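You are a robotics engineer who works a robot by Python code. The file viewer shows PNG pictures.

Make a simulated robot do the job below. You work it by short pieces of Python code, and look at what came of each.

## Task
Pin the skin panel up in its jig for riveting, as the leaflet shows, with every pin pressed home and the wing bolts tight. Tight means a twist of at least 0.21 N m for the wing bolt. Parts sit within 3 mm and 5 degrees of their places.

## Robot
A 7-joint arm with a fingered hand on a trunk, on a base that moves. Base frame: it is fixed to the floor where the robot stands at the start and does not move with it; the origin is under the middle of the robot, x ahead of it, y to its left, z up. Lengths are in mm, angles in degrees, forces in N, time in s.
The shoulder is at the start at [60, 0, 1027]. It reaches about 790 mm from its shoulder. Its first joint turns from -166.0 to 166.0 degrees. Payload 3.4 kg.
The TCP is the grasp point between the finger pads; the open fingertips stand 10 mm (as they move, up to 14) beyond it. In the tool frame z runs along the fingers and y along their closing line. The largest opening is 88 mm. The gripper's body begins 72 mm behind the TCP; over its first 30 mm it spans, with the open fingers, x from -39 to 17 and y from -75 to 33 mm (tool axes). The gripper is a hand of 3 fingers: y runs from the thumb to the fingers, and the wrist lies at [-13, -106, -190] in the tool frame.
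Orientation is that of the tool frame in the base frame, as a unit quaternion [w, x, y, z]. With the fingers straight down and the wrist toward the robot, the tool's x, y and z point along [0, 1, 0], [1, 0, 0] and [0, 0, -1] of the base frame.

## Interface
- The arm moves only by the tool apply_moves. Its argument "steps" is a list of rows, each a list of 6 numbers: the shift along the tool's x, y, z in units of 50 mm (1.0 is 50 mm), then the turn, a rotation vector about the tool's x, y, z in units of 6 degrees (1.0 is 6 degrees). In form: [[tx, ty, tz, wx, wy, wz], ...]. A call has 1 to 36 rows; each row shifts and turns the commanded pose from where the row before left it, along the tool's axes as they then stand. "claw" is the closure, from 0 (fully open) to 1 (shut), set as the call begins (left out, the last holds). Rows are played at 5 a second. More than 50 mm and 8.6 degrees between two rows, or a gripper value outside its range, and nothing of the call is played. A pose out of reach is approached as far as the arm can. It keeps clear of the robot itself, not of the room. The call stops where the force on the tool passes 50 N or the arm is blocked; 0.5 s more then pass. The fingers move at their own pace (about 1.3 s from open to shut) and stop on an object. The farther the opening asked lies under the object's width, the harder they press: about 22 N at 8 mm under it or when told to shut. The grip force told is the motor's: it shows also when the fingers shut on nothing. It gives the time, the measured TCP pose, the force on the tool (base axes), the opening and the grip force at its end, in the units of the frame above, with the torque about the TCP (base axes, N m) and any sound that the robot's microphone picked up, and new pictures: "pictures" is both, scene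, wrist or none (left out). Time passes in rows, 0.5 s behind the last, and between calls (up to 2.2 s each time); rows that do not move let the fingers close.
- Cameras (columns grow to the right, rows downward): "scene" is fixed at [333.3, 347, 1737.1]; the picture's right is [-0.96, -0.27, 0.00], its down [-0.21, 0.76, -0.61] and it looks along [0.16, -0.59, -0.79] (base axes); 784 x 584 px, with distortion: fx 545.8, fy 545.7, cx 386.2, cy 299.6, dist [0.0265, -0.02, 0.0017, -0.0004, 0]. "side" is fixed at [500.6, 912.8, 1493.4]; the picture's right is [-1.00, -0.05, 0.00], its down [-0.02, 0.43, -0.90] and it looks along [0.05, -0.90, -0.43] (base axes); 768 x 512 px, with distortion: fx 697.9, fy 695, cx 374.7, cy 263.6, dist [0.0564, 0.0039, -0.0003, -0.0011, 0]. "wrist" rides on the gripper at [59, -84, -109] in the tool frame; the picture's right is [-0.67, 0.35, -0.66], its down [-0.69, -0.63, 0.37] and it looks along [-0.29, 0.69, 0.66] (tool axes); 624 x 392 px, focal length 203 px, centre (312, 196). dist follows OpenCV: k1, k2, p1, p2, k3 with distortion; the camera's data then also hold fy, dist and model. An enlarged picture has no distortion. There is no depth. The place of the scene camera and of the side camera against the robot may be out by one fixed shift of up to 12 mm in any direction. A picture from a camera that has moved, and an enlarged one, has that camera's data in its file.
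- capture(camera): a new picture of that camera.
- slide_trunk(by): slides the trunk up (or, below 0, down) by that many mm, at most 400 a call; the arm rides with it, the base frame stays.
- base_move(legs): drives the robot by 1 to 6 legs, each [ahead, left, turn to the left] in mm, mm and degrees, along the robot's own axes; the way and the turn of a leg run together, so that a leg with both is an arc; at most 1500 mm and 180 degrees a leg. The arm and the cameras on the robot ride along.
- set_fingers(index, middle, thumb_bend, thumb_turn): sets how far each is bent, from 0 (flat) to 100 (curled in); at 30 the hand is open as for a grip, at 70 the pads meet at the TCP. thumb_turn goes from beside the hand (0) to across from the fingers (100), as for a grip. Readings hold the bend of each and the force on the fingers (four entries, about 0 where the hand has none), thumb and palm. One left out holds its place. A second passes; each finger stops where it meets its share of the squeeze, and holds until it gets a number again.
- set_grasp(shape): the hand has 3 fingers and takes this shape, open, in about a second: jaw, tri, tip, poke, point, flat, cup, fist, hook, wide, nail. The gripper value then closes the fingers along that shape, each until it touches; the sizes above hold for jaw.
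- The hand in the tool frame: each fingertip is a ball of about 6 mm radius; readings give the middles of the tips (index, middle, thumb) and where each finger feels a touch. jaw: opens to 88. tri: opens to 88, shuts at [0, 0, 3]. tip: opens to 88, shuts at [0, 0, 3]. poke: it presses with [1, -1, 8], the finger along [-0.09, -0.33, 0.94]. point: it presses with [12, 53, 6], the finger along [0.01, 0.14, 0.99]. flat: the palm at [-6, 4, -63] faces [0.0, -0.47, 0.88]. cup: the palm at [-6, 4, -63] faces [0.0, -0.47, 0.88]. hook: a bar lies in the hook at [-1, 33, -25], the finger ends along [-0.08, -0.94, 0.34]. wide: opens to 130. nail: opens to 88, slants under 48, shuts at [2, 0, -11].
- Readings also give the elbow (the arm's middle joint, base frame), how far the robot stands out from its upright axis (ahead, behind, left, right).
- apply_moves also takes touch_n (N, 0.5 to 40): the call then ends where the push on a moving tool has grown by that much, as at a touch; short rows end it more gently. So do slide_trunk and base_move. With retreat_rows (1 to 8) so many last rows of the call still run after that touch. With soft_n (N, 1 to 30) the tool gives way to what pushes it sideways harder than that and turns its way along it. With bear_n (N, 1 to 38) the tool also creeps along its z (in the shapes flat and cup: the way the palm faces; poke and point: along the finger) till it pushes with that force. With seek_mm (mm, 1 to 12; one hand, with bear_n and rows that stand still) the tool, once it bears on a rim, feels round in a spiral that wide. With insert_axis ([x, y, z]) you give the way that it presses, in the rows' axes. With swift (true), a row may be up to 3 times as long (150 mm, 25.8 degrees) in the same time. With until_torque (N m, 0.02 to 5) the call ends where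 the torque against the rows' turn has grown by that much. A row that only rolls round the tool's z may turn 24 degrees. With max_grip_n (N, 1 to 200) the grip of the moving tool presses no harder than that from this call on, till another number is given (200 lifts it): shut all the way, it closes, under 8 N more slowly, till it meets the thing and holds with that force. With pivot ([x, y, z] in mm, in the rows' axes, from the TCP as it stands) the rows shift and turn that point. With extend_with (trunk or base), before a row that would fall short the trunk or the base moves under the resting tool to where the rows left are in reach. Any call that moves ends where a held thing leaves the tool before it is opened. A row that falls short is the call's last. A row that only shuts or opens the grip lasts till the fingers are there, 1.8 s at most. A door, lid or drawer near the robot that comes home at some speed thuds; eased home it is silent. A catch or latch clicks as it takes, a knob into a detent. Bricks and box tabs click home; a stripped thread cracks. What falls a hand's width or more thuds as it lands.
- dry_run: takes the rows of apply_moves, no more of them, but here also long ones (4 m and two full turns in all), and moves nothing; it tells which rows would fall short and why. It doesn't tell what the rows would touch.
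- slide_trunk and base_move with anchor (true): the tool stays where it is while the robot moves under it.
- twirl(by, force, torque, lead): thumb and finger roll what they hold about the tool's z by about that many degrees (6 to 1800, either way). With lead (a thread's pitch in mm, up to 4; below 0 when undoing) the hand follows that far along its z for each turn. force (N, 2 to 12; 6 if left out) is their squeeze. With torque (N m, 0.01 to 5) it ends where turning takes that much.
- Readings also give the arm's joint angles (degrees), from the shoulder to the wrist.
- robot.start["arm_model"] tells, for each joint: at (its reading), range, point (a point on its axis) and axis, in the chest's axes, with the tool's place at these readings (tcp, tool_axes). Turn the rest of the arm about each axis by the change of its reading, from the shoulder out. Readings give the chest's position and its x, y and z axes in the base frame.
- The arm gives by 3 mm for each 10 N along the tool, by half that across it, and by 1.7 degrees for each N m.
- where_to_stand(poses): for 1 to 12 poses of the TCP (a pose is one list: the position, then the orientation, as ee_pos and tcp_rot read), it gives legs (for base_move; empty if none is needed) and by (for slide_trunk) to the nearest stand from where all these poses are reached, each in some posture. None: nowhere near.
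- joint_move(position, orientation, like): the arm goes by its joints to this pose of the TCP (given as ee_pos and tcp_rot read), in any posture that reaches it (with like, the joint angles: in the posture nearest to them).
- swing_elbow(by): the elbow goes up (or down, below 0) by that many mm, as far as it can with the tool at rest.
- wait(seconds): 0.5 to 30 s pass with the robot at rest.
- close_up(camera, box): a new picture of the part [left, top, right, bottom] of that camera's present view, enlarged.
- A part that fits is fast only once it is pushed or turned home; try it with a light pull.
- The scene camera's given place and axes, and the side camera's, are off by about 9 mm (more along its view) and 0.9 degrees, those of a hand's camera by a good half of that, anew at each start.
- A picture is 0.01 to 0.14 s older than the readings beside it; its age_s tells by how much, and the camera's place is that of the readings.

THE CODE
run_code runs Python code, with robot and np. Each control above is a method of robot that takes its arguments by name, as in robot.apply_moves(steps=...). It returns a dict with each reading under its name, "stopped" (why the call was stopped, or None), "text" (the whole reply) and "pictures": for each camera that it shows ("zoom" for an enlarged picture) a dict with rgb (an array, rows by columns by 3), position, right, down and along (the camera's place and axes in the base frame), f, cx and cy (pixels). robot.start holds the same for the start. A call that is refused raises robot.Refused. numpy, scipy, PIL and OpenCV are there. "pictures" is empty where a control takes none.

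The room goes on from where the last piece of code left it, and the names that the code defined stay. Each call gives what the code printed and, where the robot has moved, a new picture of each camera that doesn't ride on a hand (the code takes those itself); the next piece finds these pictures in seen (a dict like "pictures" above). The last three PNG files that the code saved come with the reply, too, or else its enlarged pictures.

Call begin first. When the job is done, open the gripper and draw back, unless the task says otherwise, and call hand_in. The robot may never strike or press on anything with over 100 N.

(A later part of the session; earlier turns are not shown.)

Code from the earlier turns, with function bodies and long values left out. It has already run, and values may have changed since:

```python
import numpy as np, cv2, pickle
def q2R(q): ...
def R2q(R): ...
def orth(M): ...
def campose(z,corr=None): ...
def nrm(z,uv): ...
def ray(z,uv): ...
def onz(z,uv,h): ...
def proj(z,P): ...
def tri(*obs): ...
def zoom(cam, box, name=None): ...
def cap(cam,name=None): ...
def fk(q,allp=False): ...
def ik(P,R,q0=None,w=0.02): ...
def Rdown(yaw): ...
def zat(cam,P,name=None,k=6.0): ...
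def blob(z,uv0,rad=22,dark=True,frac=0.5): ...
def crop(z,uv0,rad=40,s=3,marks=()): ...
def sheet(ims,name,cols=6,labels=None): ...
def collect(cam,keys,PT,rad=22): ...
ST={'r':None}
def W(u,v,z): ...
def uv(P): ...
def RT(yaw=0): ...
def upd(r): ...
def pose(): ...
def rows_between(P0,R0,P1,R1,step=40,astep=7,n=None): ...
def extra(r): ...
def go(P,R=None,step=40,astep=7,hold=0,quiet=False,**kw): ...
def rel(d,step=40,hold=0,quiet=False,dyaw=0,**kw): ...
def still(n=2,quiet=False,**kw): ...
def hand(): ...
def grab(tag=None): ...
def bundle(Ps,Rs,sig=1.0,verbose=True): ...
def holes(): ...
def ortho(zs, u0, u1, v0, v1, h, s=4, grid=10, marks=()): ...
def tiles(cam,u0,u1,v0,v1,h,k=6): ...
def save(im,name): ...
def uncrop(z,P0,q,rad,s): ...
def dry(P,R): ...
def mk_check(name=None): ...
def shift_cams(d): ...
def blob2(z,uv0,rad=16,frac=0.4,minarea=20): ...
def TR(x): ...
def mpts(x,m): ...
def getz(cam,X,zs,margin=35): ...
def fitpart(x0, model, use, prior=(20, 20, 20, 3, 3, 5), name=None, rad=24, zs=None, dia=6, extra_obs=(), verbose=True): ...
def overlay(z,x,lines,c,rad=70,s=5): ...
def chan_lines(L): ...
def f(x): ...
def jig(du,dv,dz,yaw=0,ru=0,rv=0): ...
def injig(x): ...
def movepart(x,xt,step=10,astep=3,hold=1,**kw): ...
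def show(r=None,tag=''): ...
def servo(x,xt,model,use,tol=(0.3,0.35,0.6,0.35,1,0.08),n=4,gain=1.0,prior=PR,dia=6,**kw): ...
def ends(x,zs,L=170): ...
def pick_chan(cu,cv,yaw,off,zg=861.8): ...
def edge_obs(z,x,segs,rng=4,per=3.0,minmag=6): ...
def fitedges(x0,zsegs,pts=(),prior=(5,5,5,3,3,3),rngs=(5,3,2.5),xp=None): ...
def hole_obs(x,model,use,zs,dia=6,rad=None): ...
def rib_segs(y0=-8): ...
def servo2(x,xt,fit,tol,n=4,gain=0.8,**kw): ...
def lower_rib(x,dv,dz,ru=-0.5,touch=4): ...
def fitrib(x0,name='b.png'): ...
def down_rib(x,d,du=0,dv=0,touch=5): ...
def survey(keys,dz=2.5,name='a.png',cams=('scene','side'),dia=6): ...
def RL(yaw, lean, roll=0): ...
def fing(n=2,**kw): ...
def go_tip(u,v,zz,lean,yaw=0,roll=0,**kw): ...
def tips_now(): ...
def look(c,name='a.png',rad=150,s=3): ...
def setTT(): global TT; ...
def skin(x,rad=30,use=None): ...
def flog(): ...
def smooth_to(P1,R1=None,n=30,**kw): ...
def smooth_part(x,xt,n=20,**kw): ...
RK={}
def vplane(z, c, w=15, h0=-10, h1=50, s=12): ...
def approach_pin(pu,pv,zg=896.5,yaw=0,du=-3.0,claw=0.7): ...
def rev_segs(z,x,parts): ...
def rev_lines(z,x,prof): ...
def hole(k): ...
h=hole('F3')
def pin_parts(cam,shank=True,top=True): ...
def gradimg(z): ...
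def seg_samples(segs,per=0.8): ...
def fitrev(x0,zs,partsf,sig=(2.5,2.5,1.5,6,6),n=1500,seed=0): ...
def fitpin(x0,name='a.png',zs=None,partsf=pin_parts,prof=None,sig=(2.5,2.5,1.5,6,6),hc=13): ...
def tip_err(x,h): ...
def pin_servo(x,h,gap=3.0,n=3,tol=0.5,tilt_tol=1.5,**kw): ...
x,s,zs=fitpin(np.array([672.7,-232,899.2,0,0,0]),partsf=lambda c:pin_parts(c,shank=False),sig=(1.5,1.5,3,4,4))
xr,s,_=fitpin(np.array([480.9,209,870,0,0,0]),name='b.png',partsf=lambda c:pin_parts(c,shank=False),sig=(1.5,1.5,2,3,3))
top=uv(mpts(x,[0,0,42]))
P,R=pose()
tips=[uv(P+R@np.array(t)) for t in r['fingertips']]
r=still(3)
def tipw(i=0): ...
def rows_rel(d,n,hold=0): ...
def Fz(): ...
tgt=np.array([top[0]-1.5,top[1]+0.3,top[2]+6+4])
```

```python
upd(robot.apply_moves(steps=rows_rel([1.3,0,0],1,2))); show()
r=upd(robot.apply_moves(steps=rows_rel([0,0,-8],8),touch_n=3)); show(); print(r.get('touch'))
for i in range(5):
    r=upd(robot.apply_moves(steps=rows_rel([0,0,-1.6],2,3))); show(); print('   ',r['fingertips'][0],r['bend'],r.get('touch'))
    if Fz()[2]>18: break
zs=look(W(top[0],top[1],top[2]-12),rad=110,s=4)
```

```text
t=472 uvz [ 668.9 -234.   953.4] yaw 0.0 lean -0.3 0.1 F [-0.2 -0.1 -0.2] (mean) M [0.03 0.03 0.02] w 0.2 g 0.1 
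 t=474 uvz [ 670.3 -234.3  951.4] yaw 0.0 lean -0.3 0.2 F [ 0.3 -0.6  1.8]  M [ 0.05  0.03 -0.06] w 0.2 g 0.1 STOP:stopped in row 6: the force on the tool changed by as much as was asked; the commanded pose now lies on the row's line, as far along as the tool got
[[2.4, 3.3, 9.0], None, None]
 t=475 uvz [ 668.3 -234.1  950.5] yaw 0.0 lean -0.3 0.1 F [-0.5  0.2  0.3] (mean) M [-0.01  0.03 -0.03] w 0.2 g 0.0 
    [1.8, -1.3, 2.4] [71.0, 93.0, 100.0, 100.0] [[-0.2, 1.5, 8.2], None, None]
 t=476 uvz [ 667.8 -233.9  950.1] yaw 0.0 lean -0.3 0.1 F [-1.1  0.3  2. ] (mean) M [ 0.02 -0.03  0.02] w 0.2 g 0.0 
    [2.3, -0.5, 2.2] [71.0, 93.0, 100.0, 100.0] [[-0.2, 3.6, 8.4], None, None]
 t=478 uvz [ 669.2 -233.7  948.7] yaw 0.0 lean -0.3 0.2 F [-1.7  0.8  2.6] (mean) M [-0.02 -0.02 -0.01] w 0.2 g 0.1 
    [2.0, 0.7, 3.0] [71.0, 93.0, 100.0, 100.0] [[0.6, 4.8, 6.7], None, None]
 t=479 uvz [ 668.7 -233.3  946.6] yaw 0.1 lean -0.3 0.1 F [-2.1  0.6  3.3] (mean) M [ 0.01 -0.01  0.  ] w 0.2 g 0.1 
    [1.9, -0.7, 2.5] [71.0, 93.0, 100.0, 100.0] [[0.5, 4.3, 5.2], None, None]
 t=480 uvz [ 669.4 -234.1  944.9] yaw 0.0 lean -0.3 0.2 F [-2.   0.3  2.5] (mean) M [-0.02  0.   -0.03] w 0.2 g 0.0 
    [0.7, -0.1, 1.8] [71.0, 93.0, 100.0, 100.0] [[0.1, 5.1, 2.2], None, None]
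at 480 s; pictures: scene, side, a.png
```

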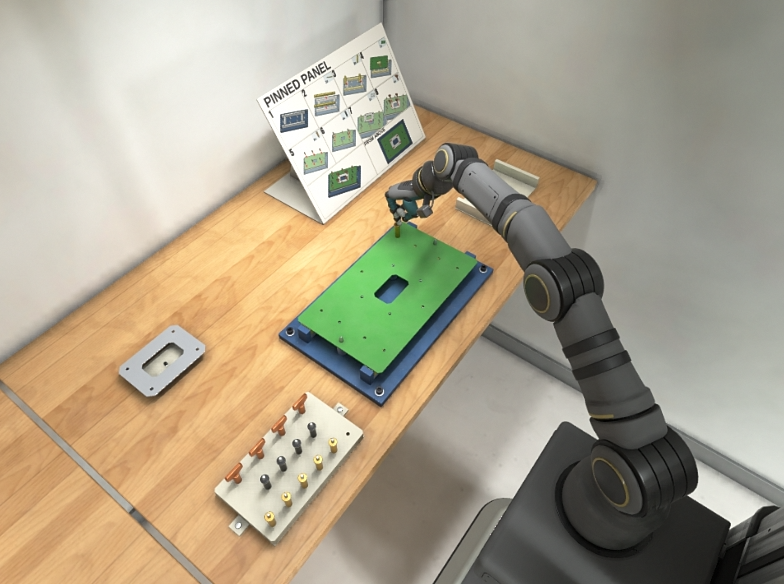

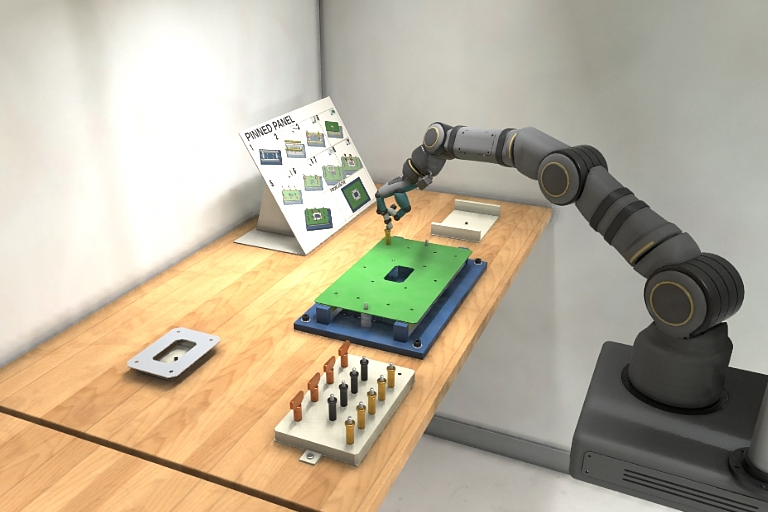

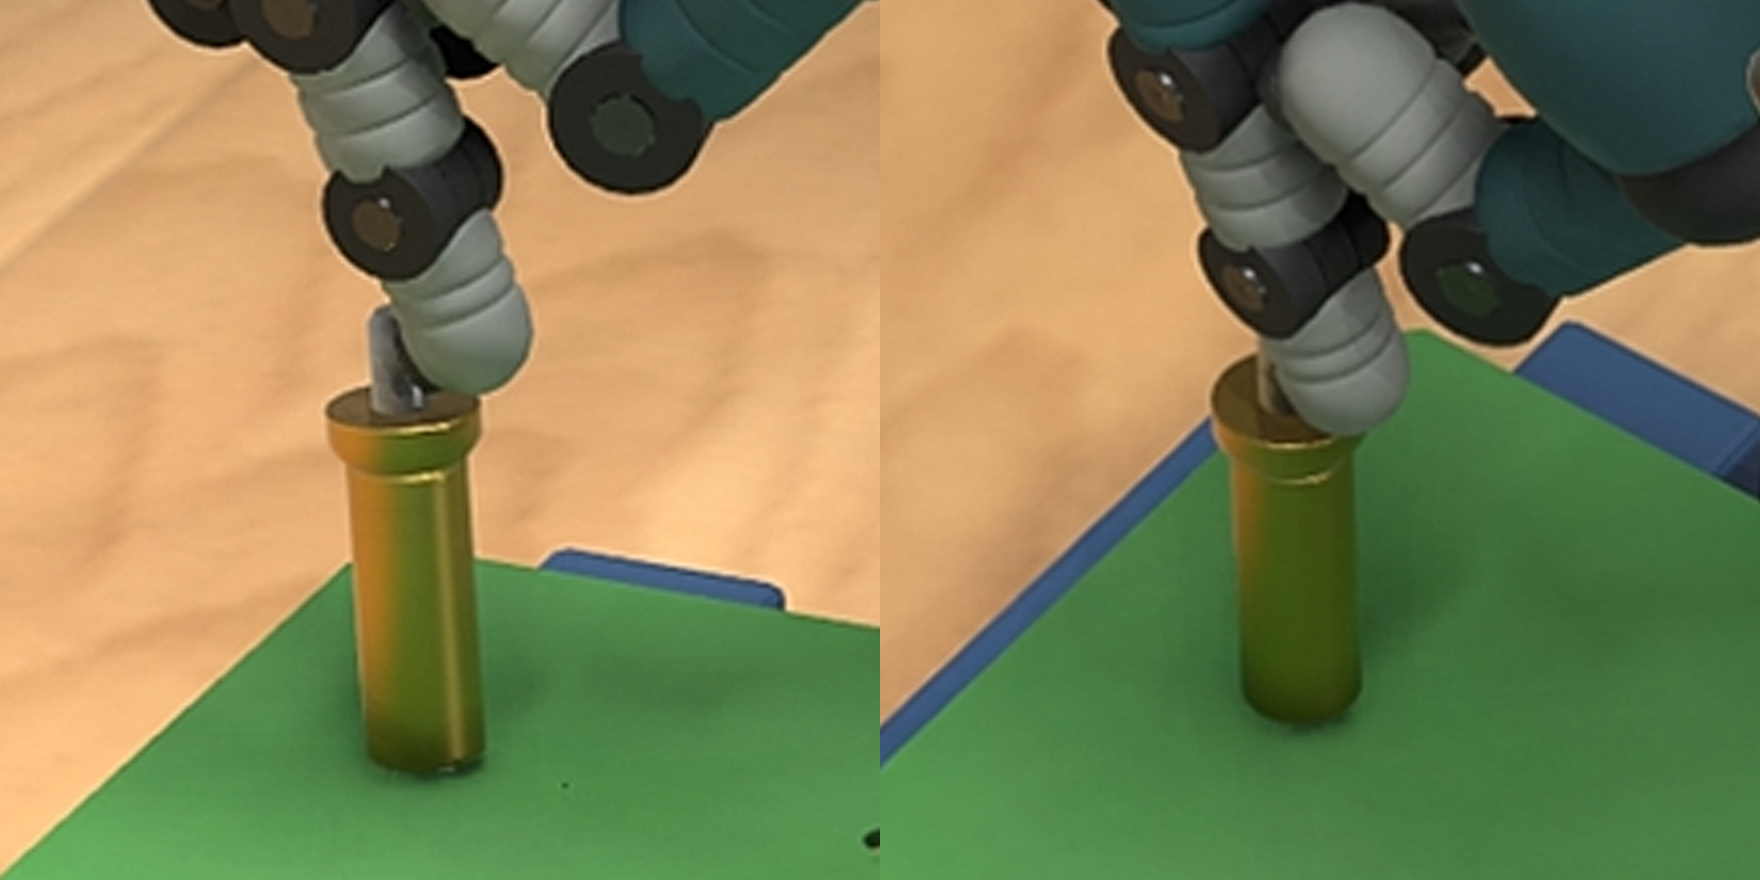

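```python
upd(robot.apply_moves(steps=rows_rel([0,0,12],4)+rows_rel([0,0,30],2,1))); show()
r=upd(robot.set_grasp(shape='tri')); still(6,claw=0.75,max_grip_n=8); hand()
x,s,zs=fitpin(np.array([672.7,-232,899.2,0,0,0]),partsf=lambda c:pin_parts(c,shank=False),sig=(1.5,1.5,3,4,4),name=None)
print(x.round(2),s,'above skin',x[2]-h[2])
col=uv(mpts(x,[0,0,33]))
def goto(p,R=None,tol=0.7,n=3,step=10,**kw):
    for i in range(n):
        r=go(W(*p),R,step=step,hold=1,quiet=True,**kw)
        if r['stopped'] or np.linalg.norm(uv(pose()[0])-p)<tol: break
    show(); return r
goto(np.array([col[0]-1.5,col[1]+1.0,col[2]+10.3+1.5]),RT(0))
r=still(5,claw=1.0,max_grip_n=6); hand(); print(r.get('touch'))
zs=look(W(*col),rad=110,s=4)
```

```text
t=482 uvz [ 668.7 -232.5  984.3] yaw 0.0 lean -0.3 0.1 F [0.2 0.3 0.9]  M [0.02 0.03 0.  ] w 0.2 g 0.0 
 t=486 uvz [ 668.8 -232.5  984. ] yaw 0.0 lean -0.3 0.1 F [-0.1 -0.  -0. ] (mean) M [0.03 0.02 0.02] w 21.3 g 0.0 
shape tri bend [61.0, 60.0, 61.0, 100.0] ff [0.0, 0.0, 0.0, 0.0, 0.0, 0.0] tips [[7.4, 15.6, 2.3], [-8.2, 17.4, 4.0], [-0.6, -18.0, 2.6]] q [28.7, 56.4, 0.3, 34.0, 20.0, 58.2, -35.2]
[ 673.   -232.04  899.35    1.77    0.96    0.  ] 1.7591092441346727 above skin 0.3976314835189214
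 t=490 uvz [ 671.8 -232.3  943.9] yaw 0.0 lean 0.4 -0.2 F [ 0.1 -0.2 -0.3]  M [0.   0.04 0.  ] w 21.3 g 0.1 
 t=491 uvz [ 671.6 -232.5  944. ] yaw 0.0 lean 0.5 -0.1 F [-0.7  0.1  0.2] (mean) M [-0.    0.01  0.01] w 0.2 g 4.8 
shape tri bend [71.0, 71.0, 71.0, 100.0] ff [0.7, 1.4, 0.0, 0.0, 2.2, 0.0] tips [[6.5, 0.6, 1.8], [-7.4, 3.1, 2.2], [0.8, -4.6, 1.9]] q [29.4, 55.5, 1.8, 43.3, 21.2, 49.7, -38.8]
[[2.3, 1.3, 4.0], [-4.0, 3.5, 4.6], [-0.5, 0.5, 2.3]]
at 491 s; pictures: scene, side, a.png
```

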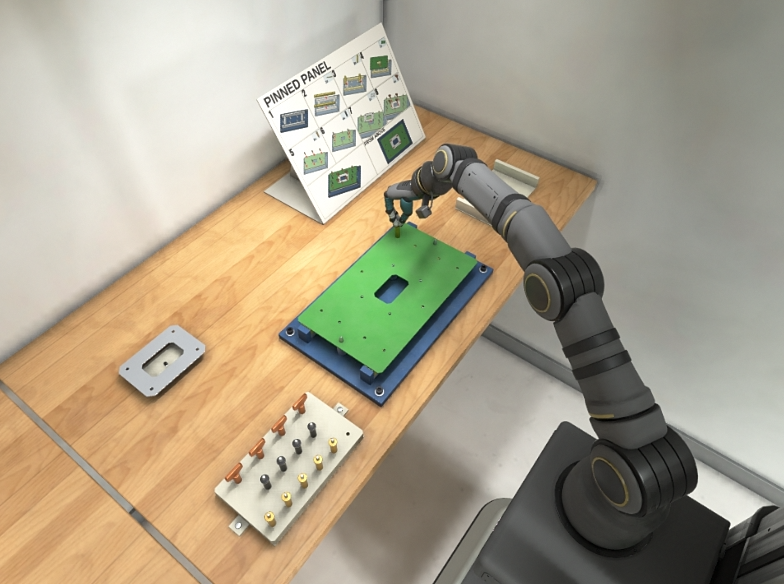

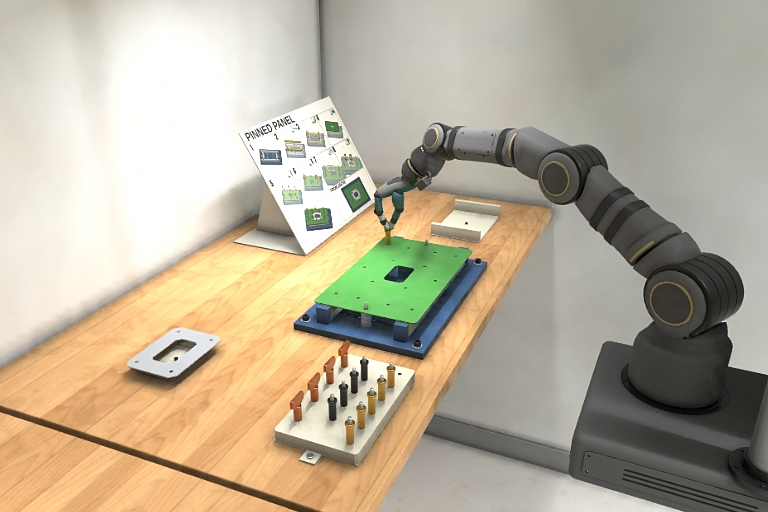

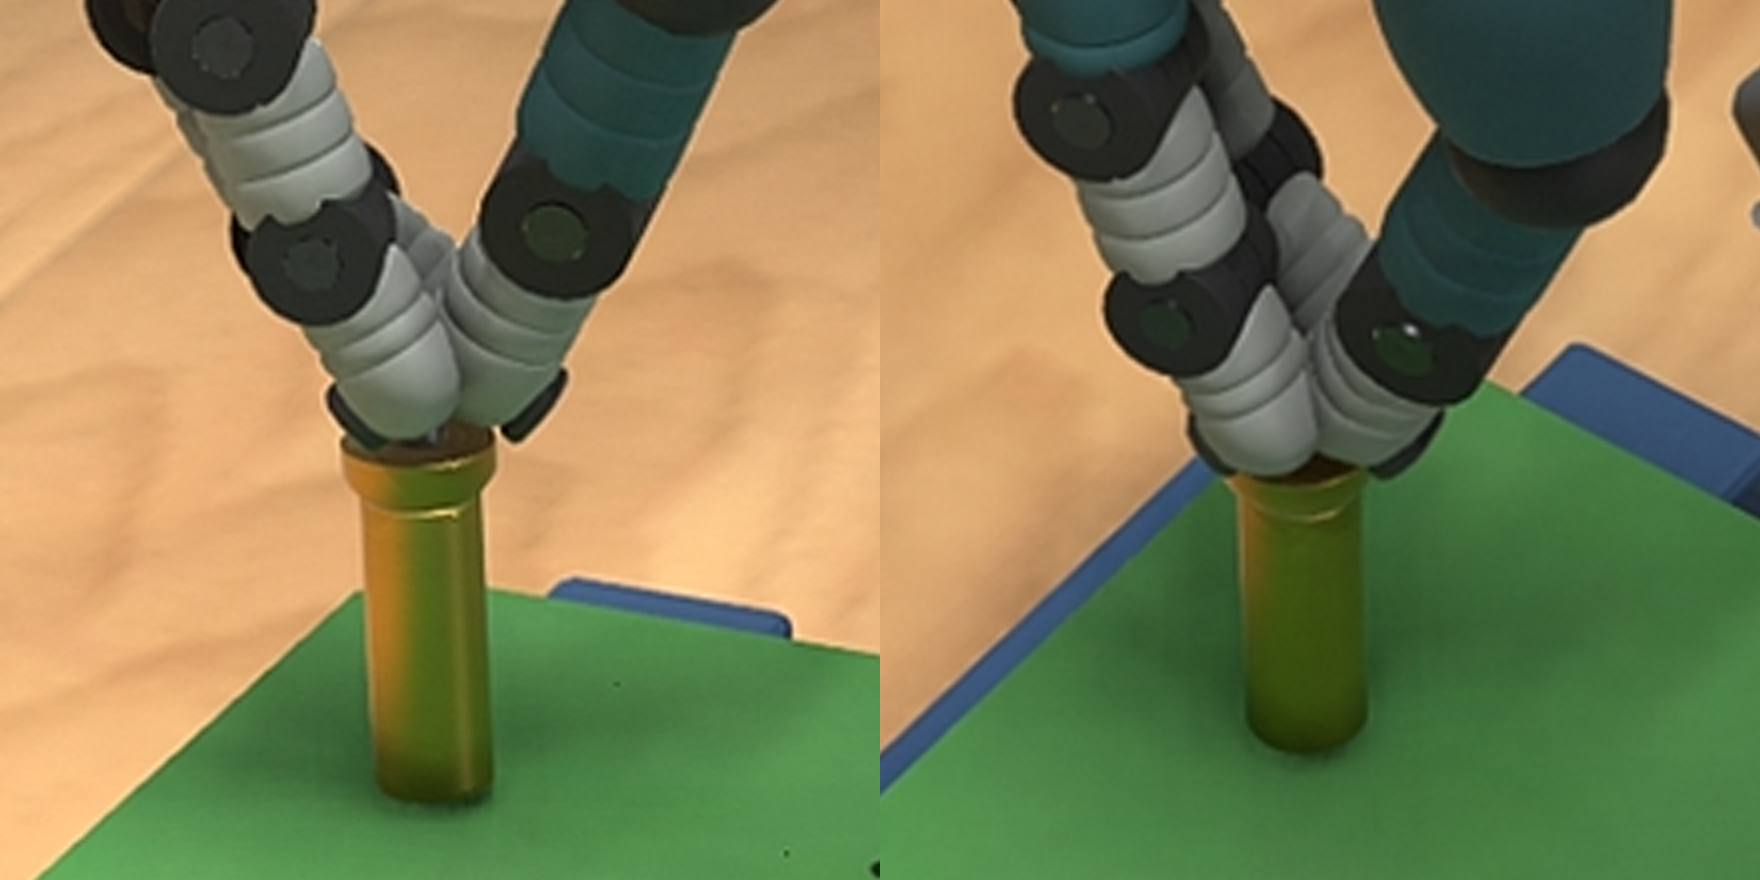

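```python
upd(robot.apply_moves(steps=rows_rel([-2,0,0],2,2),max_grip_n=10)); show()
r=still(10,bear_n=12); hand(); print(r.get('touch'))
r=still(8,bear_n=20); hand(); print(r.get('touch'))
zs=look(W(*col),rad=110,s=4)
```

```text
t=492 uvz [ 669.6 -233.1  942.7] yaw 0.0 lean 0.5 -0.1 F [-1.3  0.1  0.3] (mean) M [0.02 0.01 0.02] w 0.2 g 4.5 
 t=495 uvz [ 668.5 -231.3  941.2] yaw -0.1 lean 0.9 -0.2 F [-0.9  0.3  9.8] (mean) M [ 0.05 -0.04  0.01] w 0.2 g 10.1 
shape tri bend [71.0, 73.0, 70.0, 100.0] ff [11.5, 0.1, 0.1, 0.0, 7.7, 0.1] tips [[6.7, -1.4, 1.6], [-7.9, -0.8, 1.8], [-0.1, -2.3, 0.9]] q [29.6, 54.5, 2.1, 45.8, 21.5, 48.1, -39.5]
[[3.7, 2.0, 8.7], None, [0.0, 0.8, 3.2]]
 t=496 uvz [ 668.7 -231.3  941. ] yaw 0.0 lean 0.9 -0.1 F [-1.5  0.8 17.9] (mean) M [ 0.05 -0.05 -0.01] w 0.2 g 10.4 
shape tri bend [71.0, 73.0, 70.0, 100.0] ff [18.3, 0.0, 0.0, 0.0, 9.8, 0.1] tips [[6.1, -1.8, 1.9], [-7.9, -0.8, 1.8], [-0.1, -2.3, 0.9]] q [29.7, 54.7, 2.3, 45.6, 21.6, 47.8, -39.7]
[[3.8, 1.5, 8.4], None, [0.3, 1.1, 2.9]]
at 497 s; pictures: scene, side, a.png
```

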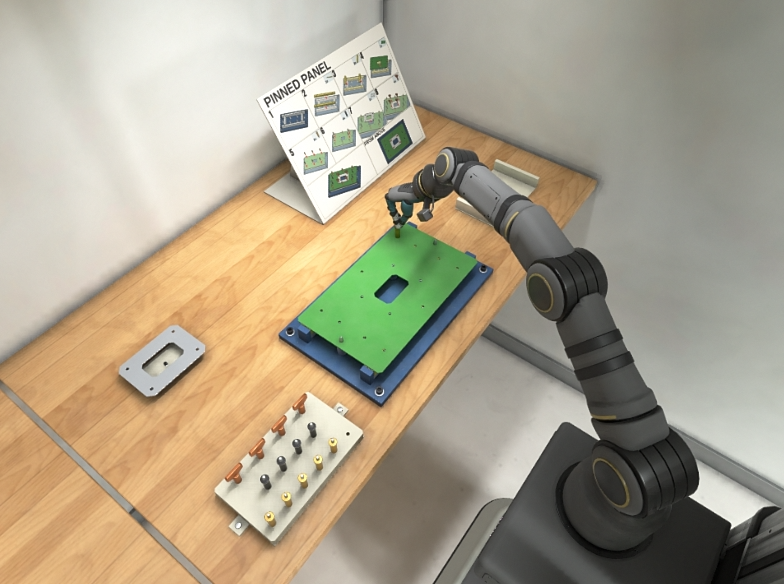

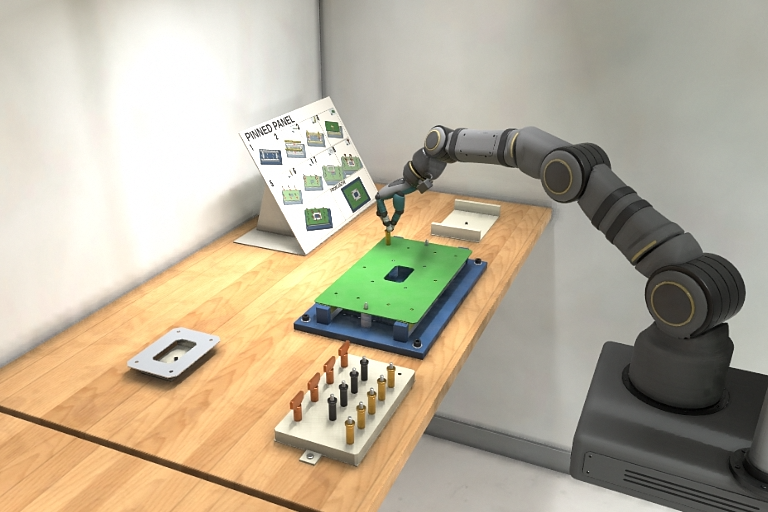

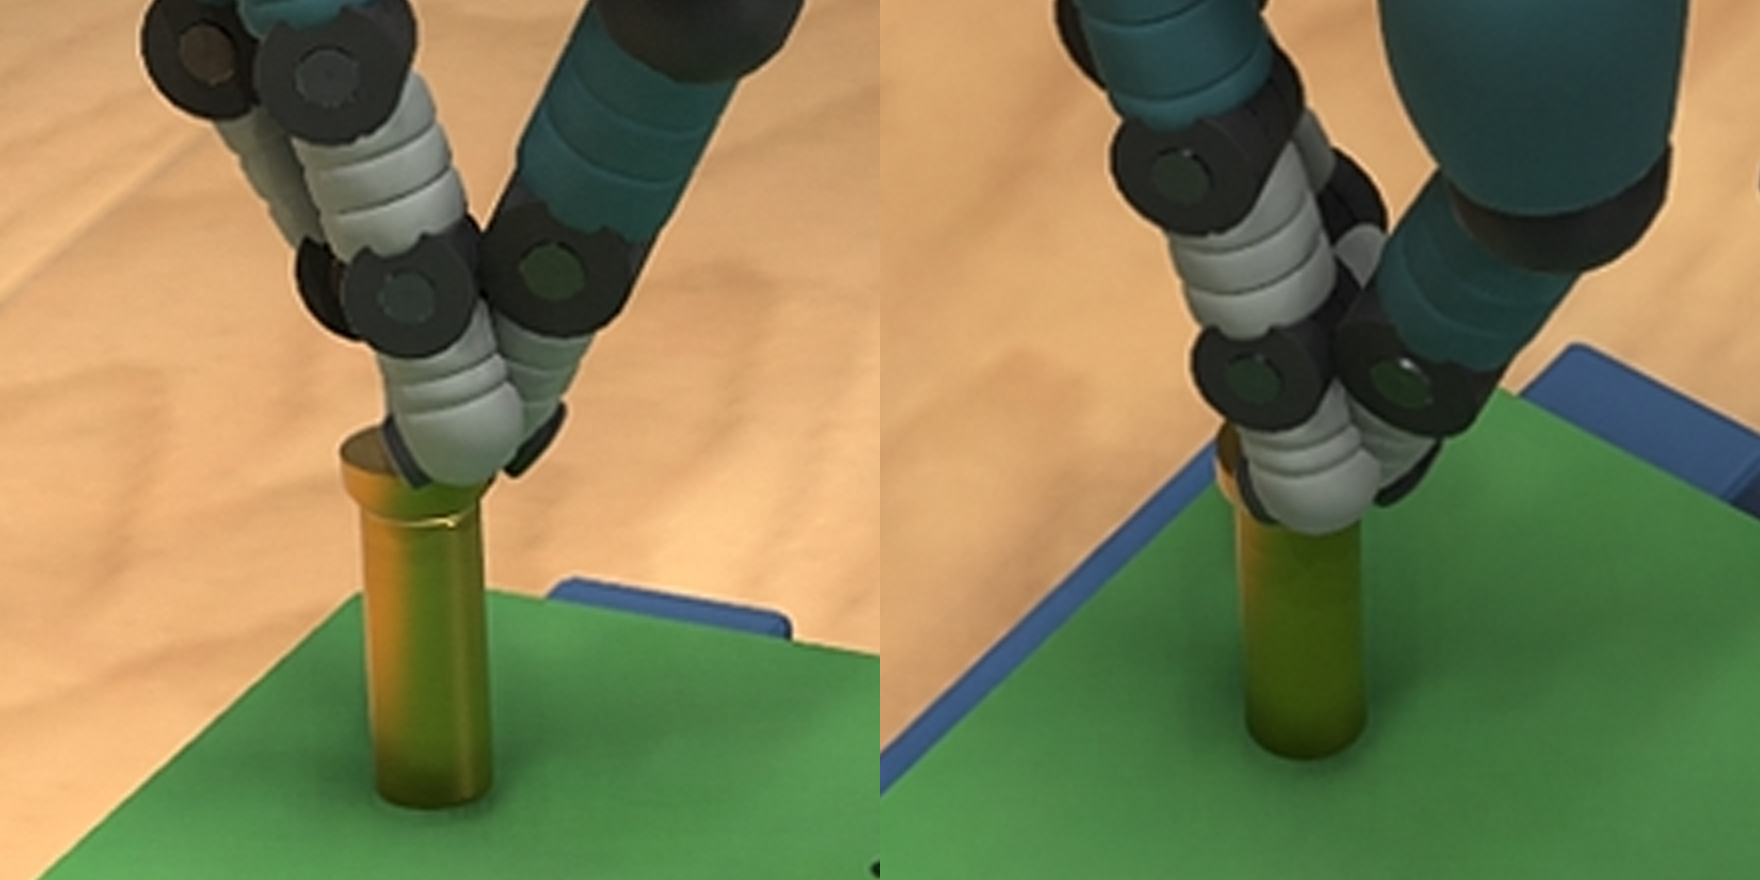

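```python
upd(robot.apply_moves(steps=rows_rel([0,0,4],2,1))); show()
still(4,claw=0.7)
upd(robot.apply_moves(steps=rows_rel([0,0,15],3)+rows_rel([0,0,30],1,1))); show()
x,s,zs=fitpin(np.array([672.7,-232,899.2,0,0,0]),partsf=lambda c:pin_parts(c,shank=False),sig=(1.5,1.5,3,4,4),name='b.png')
print(x.round(2),s,'above skin',x[2]-h[2])
PL={'F3':x.copy()}
print(RK)
go(W(481-3,209,1000),RT(0))
r=approach_pin(481.1,209.0+0.3,du=-3.0)
hand()
zs=look(W(481,209,895),rad=140,s=3)
```

```text
t=497 uvz [ 668.7 -231.5  941.1] yaw -0.1 lean 0.8 -0.1 F [-0.6  0.3 13.7]  M [ 0.05 -0.05 -0.04] w 0.2 g 10.2 
 t=500 uvz [ 668.3 -231.7  941.2] yaw -0.1 lean 0.8 -0.1 F [-0.8 -0.1  0.5] (mean) M [-0.03 -0.02  0.04] w 27.3 g 0.0 
 t=502 uvz [ 669.5 -234.1  978.3] yaw -0.1 lean 0.1 0.1 F [ 0.8 -0.2 -0.2]  M [ 0.   -0.03 -0.01] w 27.3 g 0.1 
[ 673.08 -231.97  899.11    1.52    1.62    0.  ] 1.795902533309773 above skin 0.15765034954381463
{'g0': array([480.64, 173.98, 912.47]), 'g1': array([480.59, 209.42, 912.06]), 'g2': array([480.42, 245.38, 912.01]), 'g3': array([480.54, 281.01, 911.68]), 'g4': array([480.81, 316.82, 911.78]), 'g5': array([480.41, 352.68, 911.71]), 'k0': array([525.94, 208.77, 911.53]), 'k1': array([525.75, 245.42, 912.1 ]), 'k2': array([526.06, 280.71, 911.55]), 'k3': array([525.81, 317.04, 912.03])}
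 t=505 uvz [ 475.   210.7 1000.1] yaw 0.3 lean 0.3 -0.1 F [ 0.9 -0.2  0.5]  M [-0.   -0.02 -0.03] w 27.3 g 0.1 
 t=510 uvz [478.1 209.7 897. ] yaw 0.0 lean 0.1 0.2 F [ 0.   0.  -0.4]  M [ 0.04 -0.01 -0.02] w 27.3 g 0.1 
shape tri bend [57.0, 58.0, 58.0, 100.0] ff [0.1, 0.1, 0.1, 0.0, 0.1, 0.0] tips [[8.2, 20.5, 2.7], [-7.2, 19.1, 2.6], [-0.1, -20.2, 1.9]] q [-23.3, 11.3, 9.4, 122.6, -58.2, 23.6, 81.0]
at 510 s; pictures: scene, side, b.png, a.png
```

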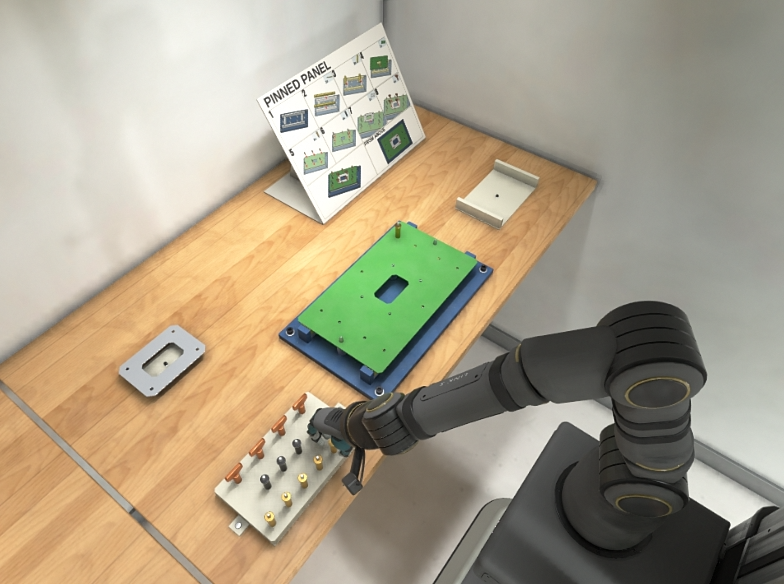

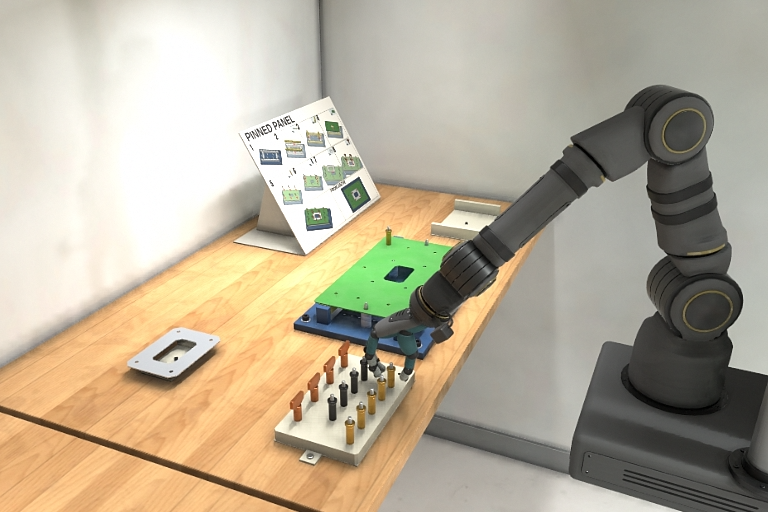

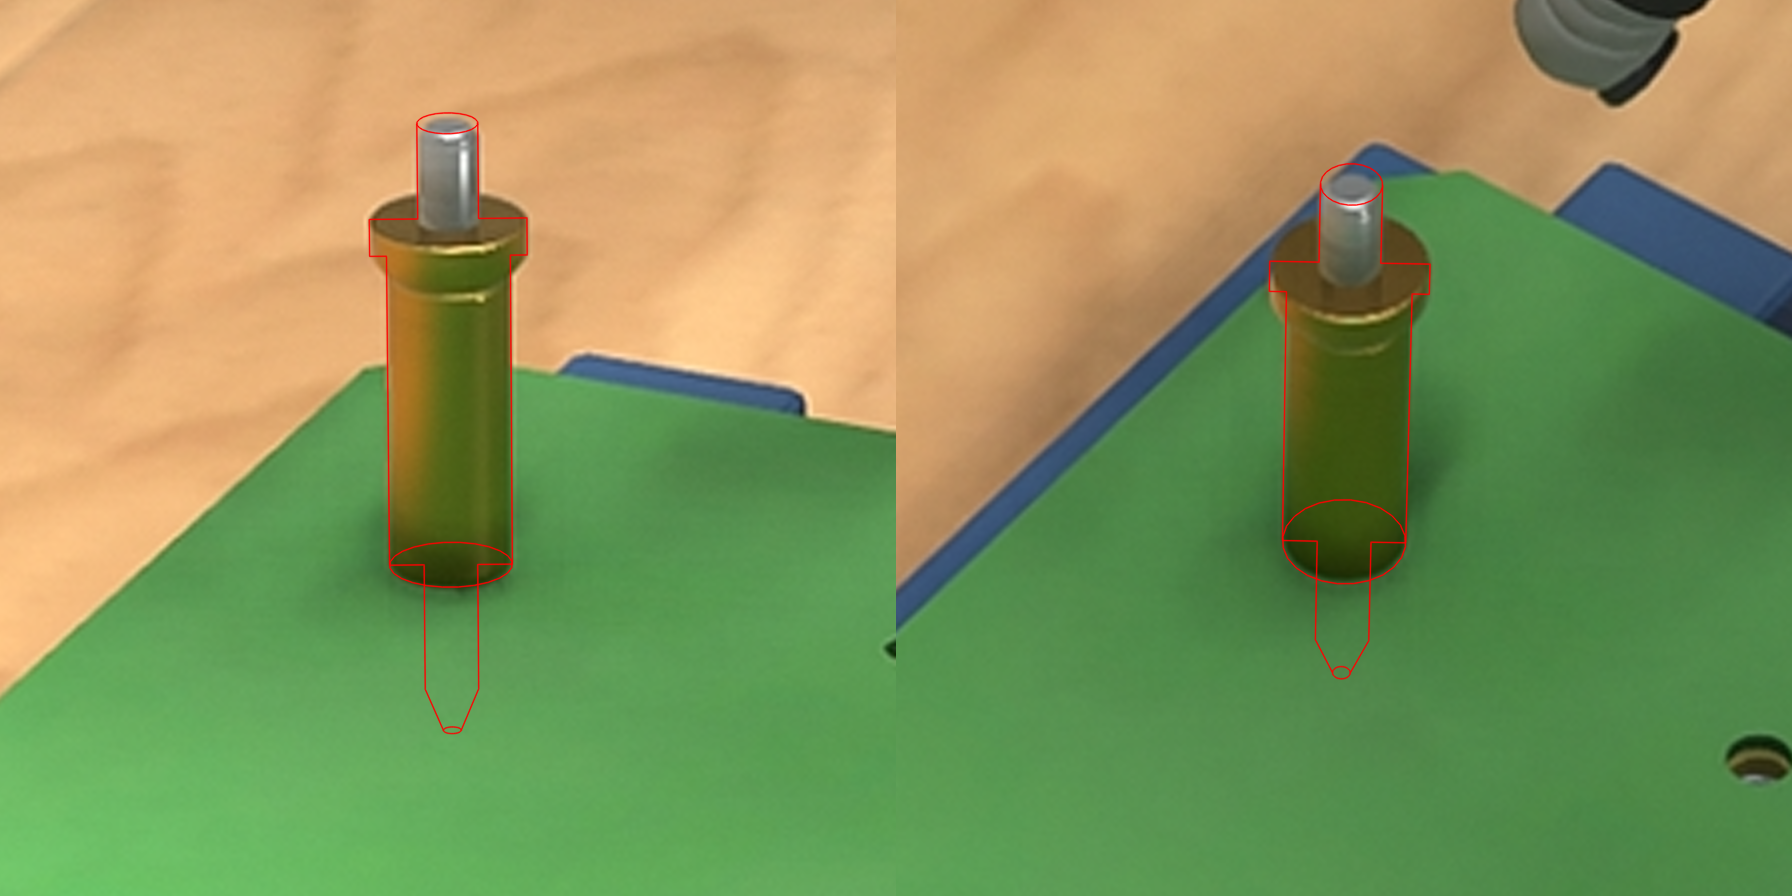

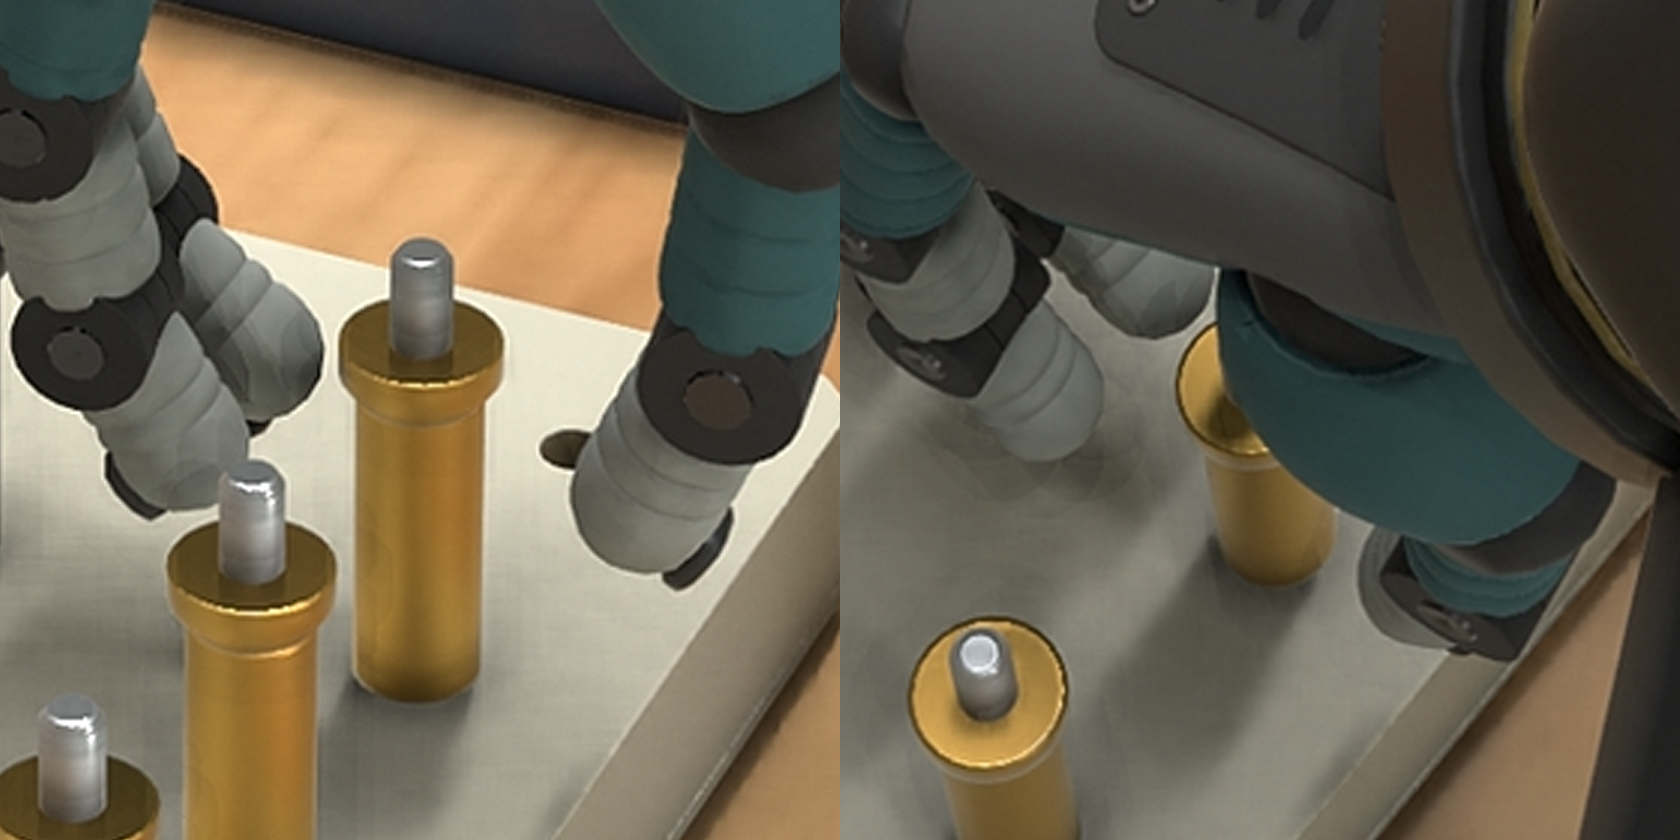

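```python
goto(np.array([478.1,208.8,896.5]),RT(0),tol=0.6)
r=still(8,claw=1.0,max_grip_n=6); hand(); print(r.get('touch'))
r=still(4,claw=1.0,max_grip_n=12); hand(); print(r.get('touch'))
zs=look(W(481,209,895),rad=140,s=3)
```

```text
t=512 uvz [477.9 208.5 896.3] yaw 0.0 lean -0.0 0.2 F [-0.2 -1.1  0.3]  M [ 0.01 -0.03  0.  ] w 27.3 g 0.1 
 t=515 uvz [478.  208.7 896.2] yaw 0.0 lean -0.0 0.2 F [ 0.3 -0.1  0.1] (mean) M [ 0.03  0.01 -0.01] w 4.1 g 4.6 
shape tri bend [69.0, 69.0, 67.0, 100.0] ff [1.5, 2.7, 0.0, 0.0, 3.5, 0.1] tips [[7.2, 7.3, 2.9], [-7.5, 6.2, 4.0], [-0.3, -9.8, 1.6]] q [-23.1, 11.4, 9.4, 122.7, -57.8, 23.5, 80.7]
[[4.1, 5.4, 4.0], [-5.1, 4.4, 3.4], [-0.9, -4.7, 2.0]]
 t=516 uvz [478.1 208.6 896.2] yaw 0.0 lean -0.0 0.2 F [ 0.7 -0.3  0.1] (mean) M [0.   0.   0.02] w 3.5 g 8.5 
shape tri bend [70.0, 69.0, 67.0, 100.0] ff [3.2, 5.5, 0.0, 0.0, 7.0, 0.0] tips [[6.7, 5.5, 2.9], [-7.7, 7.1, 3.4], [0.1, -9.6, 1.8]] q [-23.2, 11.4, 9.3, 122.6, -57.9, 23.5, 80.7]
[[3.7, 2.7, 2.7], [-4.7, 5.0, 5.5], [-0.7, -5.6, 2.1]]
at 516 s; pictures: scene, side, a.png
```

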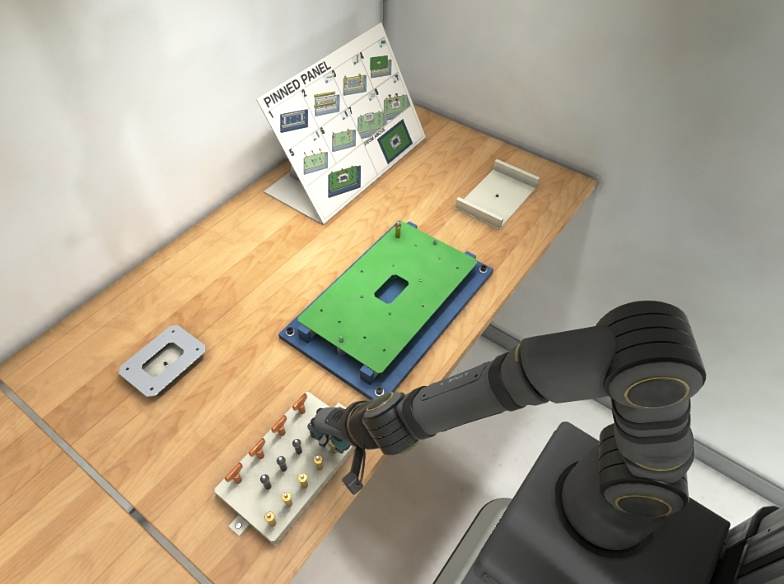

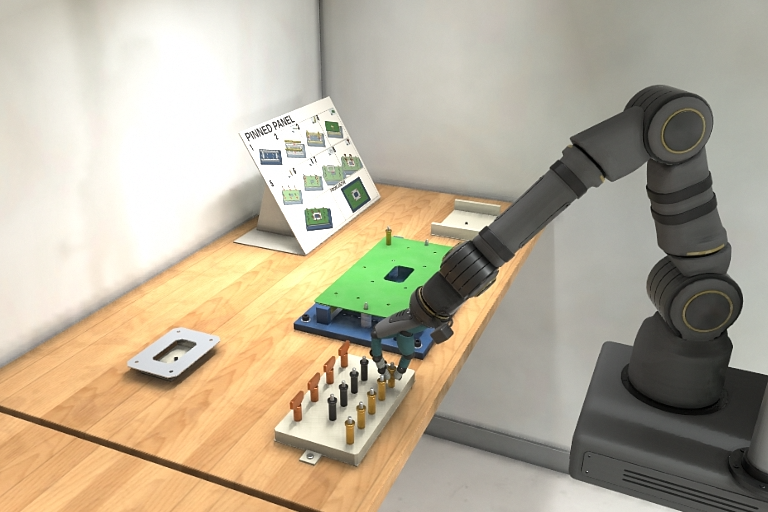

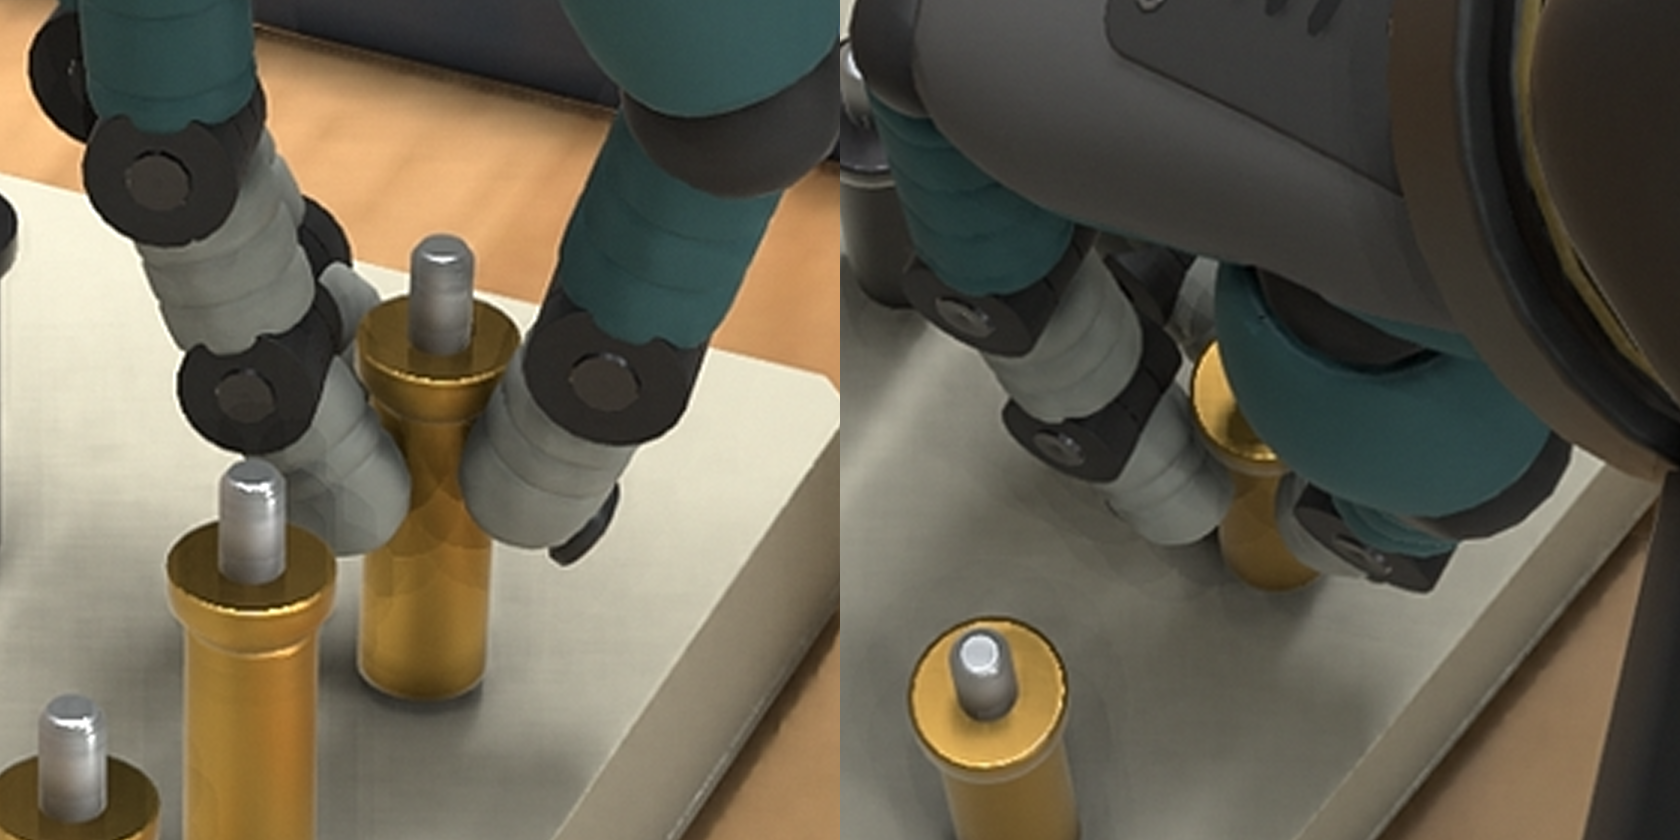

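```python
def lift_pin(zt=1000):
    P=uv(pose()[0])
    r=upd(robot.apply_moves(steps=rows_rel([0,0,9],3)+rows_rel([0,0,15],2)+rows_rel([0,0,zt-P[2]-24],3,1))); show(); hand(); return r
def hover_pin(k,zt=1000,zh=951,yaw=0,off=(-3,-0.3)):
    h=hole(k)
    go(W(h[0]+off[0],h[1]+off[1],zt),RT(yaw),step=30,quiet=True)
    go(W(h[0]+off[0],h[1]+off[1],zh),RT(yaw),step=15,hold=2)
    P=uv(pose()[0]); x0=np.array([P[0]+2.0,P[1],P[2]-26,0,0,0])
    x,s,zs=fitpin(x0); print('pin',x.round(2),'score %.2f'%s,'tip err',tip_err(x,h).round(2)); hand()
    return x,h
lift_pin()
x,h=hover_pin('N3')
```

```text
t=518 uvz [479.4 208.5 998.1] yaw 0.0 lean -0.0 0.2 F [-1.3 -0.5 -0.2]  M [-0.    0.01 -0.01] w 3.2 g 8.3 
shape tri bend [70.0, 69.0, 68.0, 100.0] ff [3.2, 5.0, 0.0, 0.0, 6.7, 0.0] tips [[7.5, 6.0, 3.6], [-7.7, 7.1, 3.4], [-0.9, -8.7, 1.2]] q [-18.5, 0.6, 13.4, 114.3, -31.4, 36.5, 51.9]
 t=524 uvz [ 519.5 -231.9  951.3] yaw 0.2 lean -0.1 0.3 F [ 0.1 -0.4 -0.3] (mean) M [0.02 0.02 0.  ] w 4.1 g 8.3 
pin [ 521.13 -232.76  925.49    3.07    2.56    0.  ] score 1.69 tip err [-2.14  0.4  10.89]
shape tri bend [71.0, 69.0, 67.0, 100.0] ff [4.6, 8.1, 0.0, 0.1, 6.8, 0.0] tips [[7.5, 6.0, 3.6], [-7.7, 7.1, 3.4], [-0.4, -7.9, 2.0]] q [17.9, 24.5, -25.7, 95.1, 51.7, 44.0, -72.4]
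at 524 s; pictures: scene, side, a.png
```

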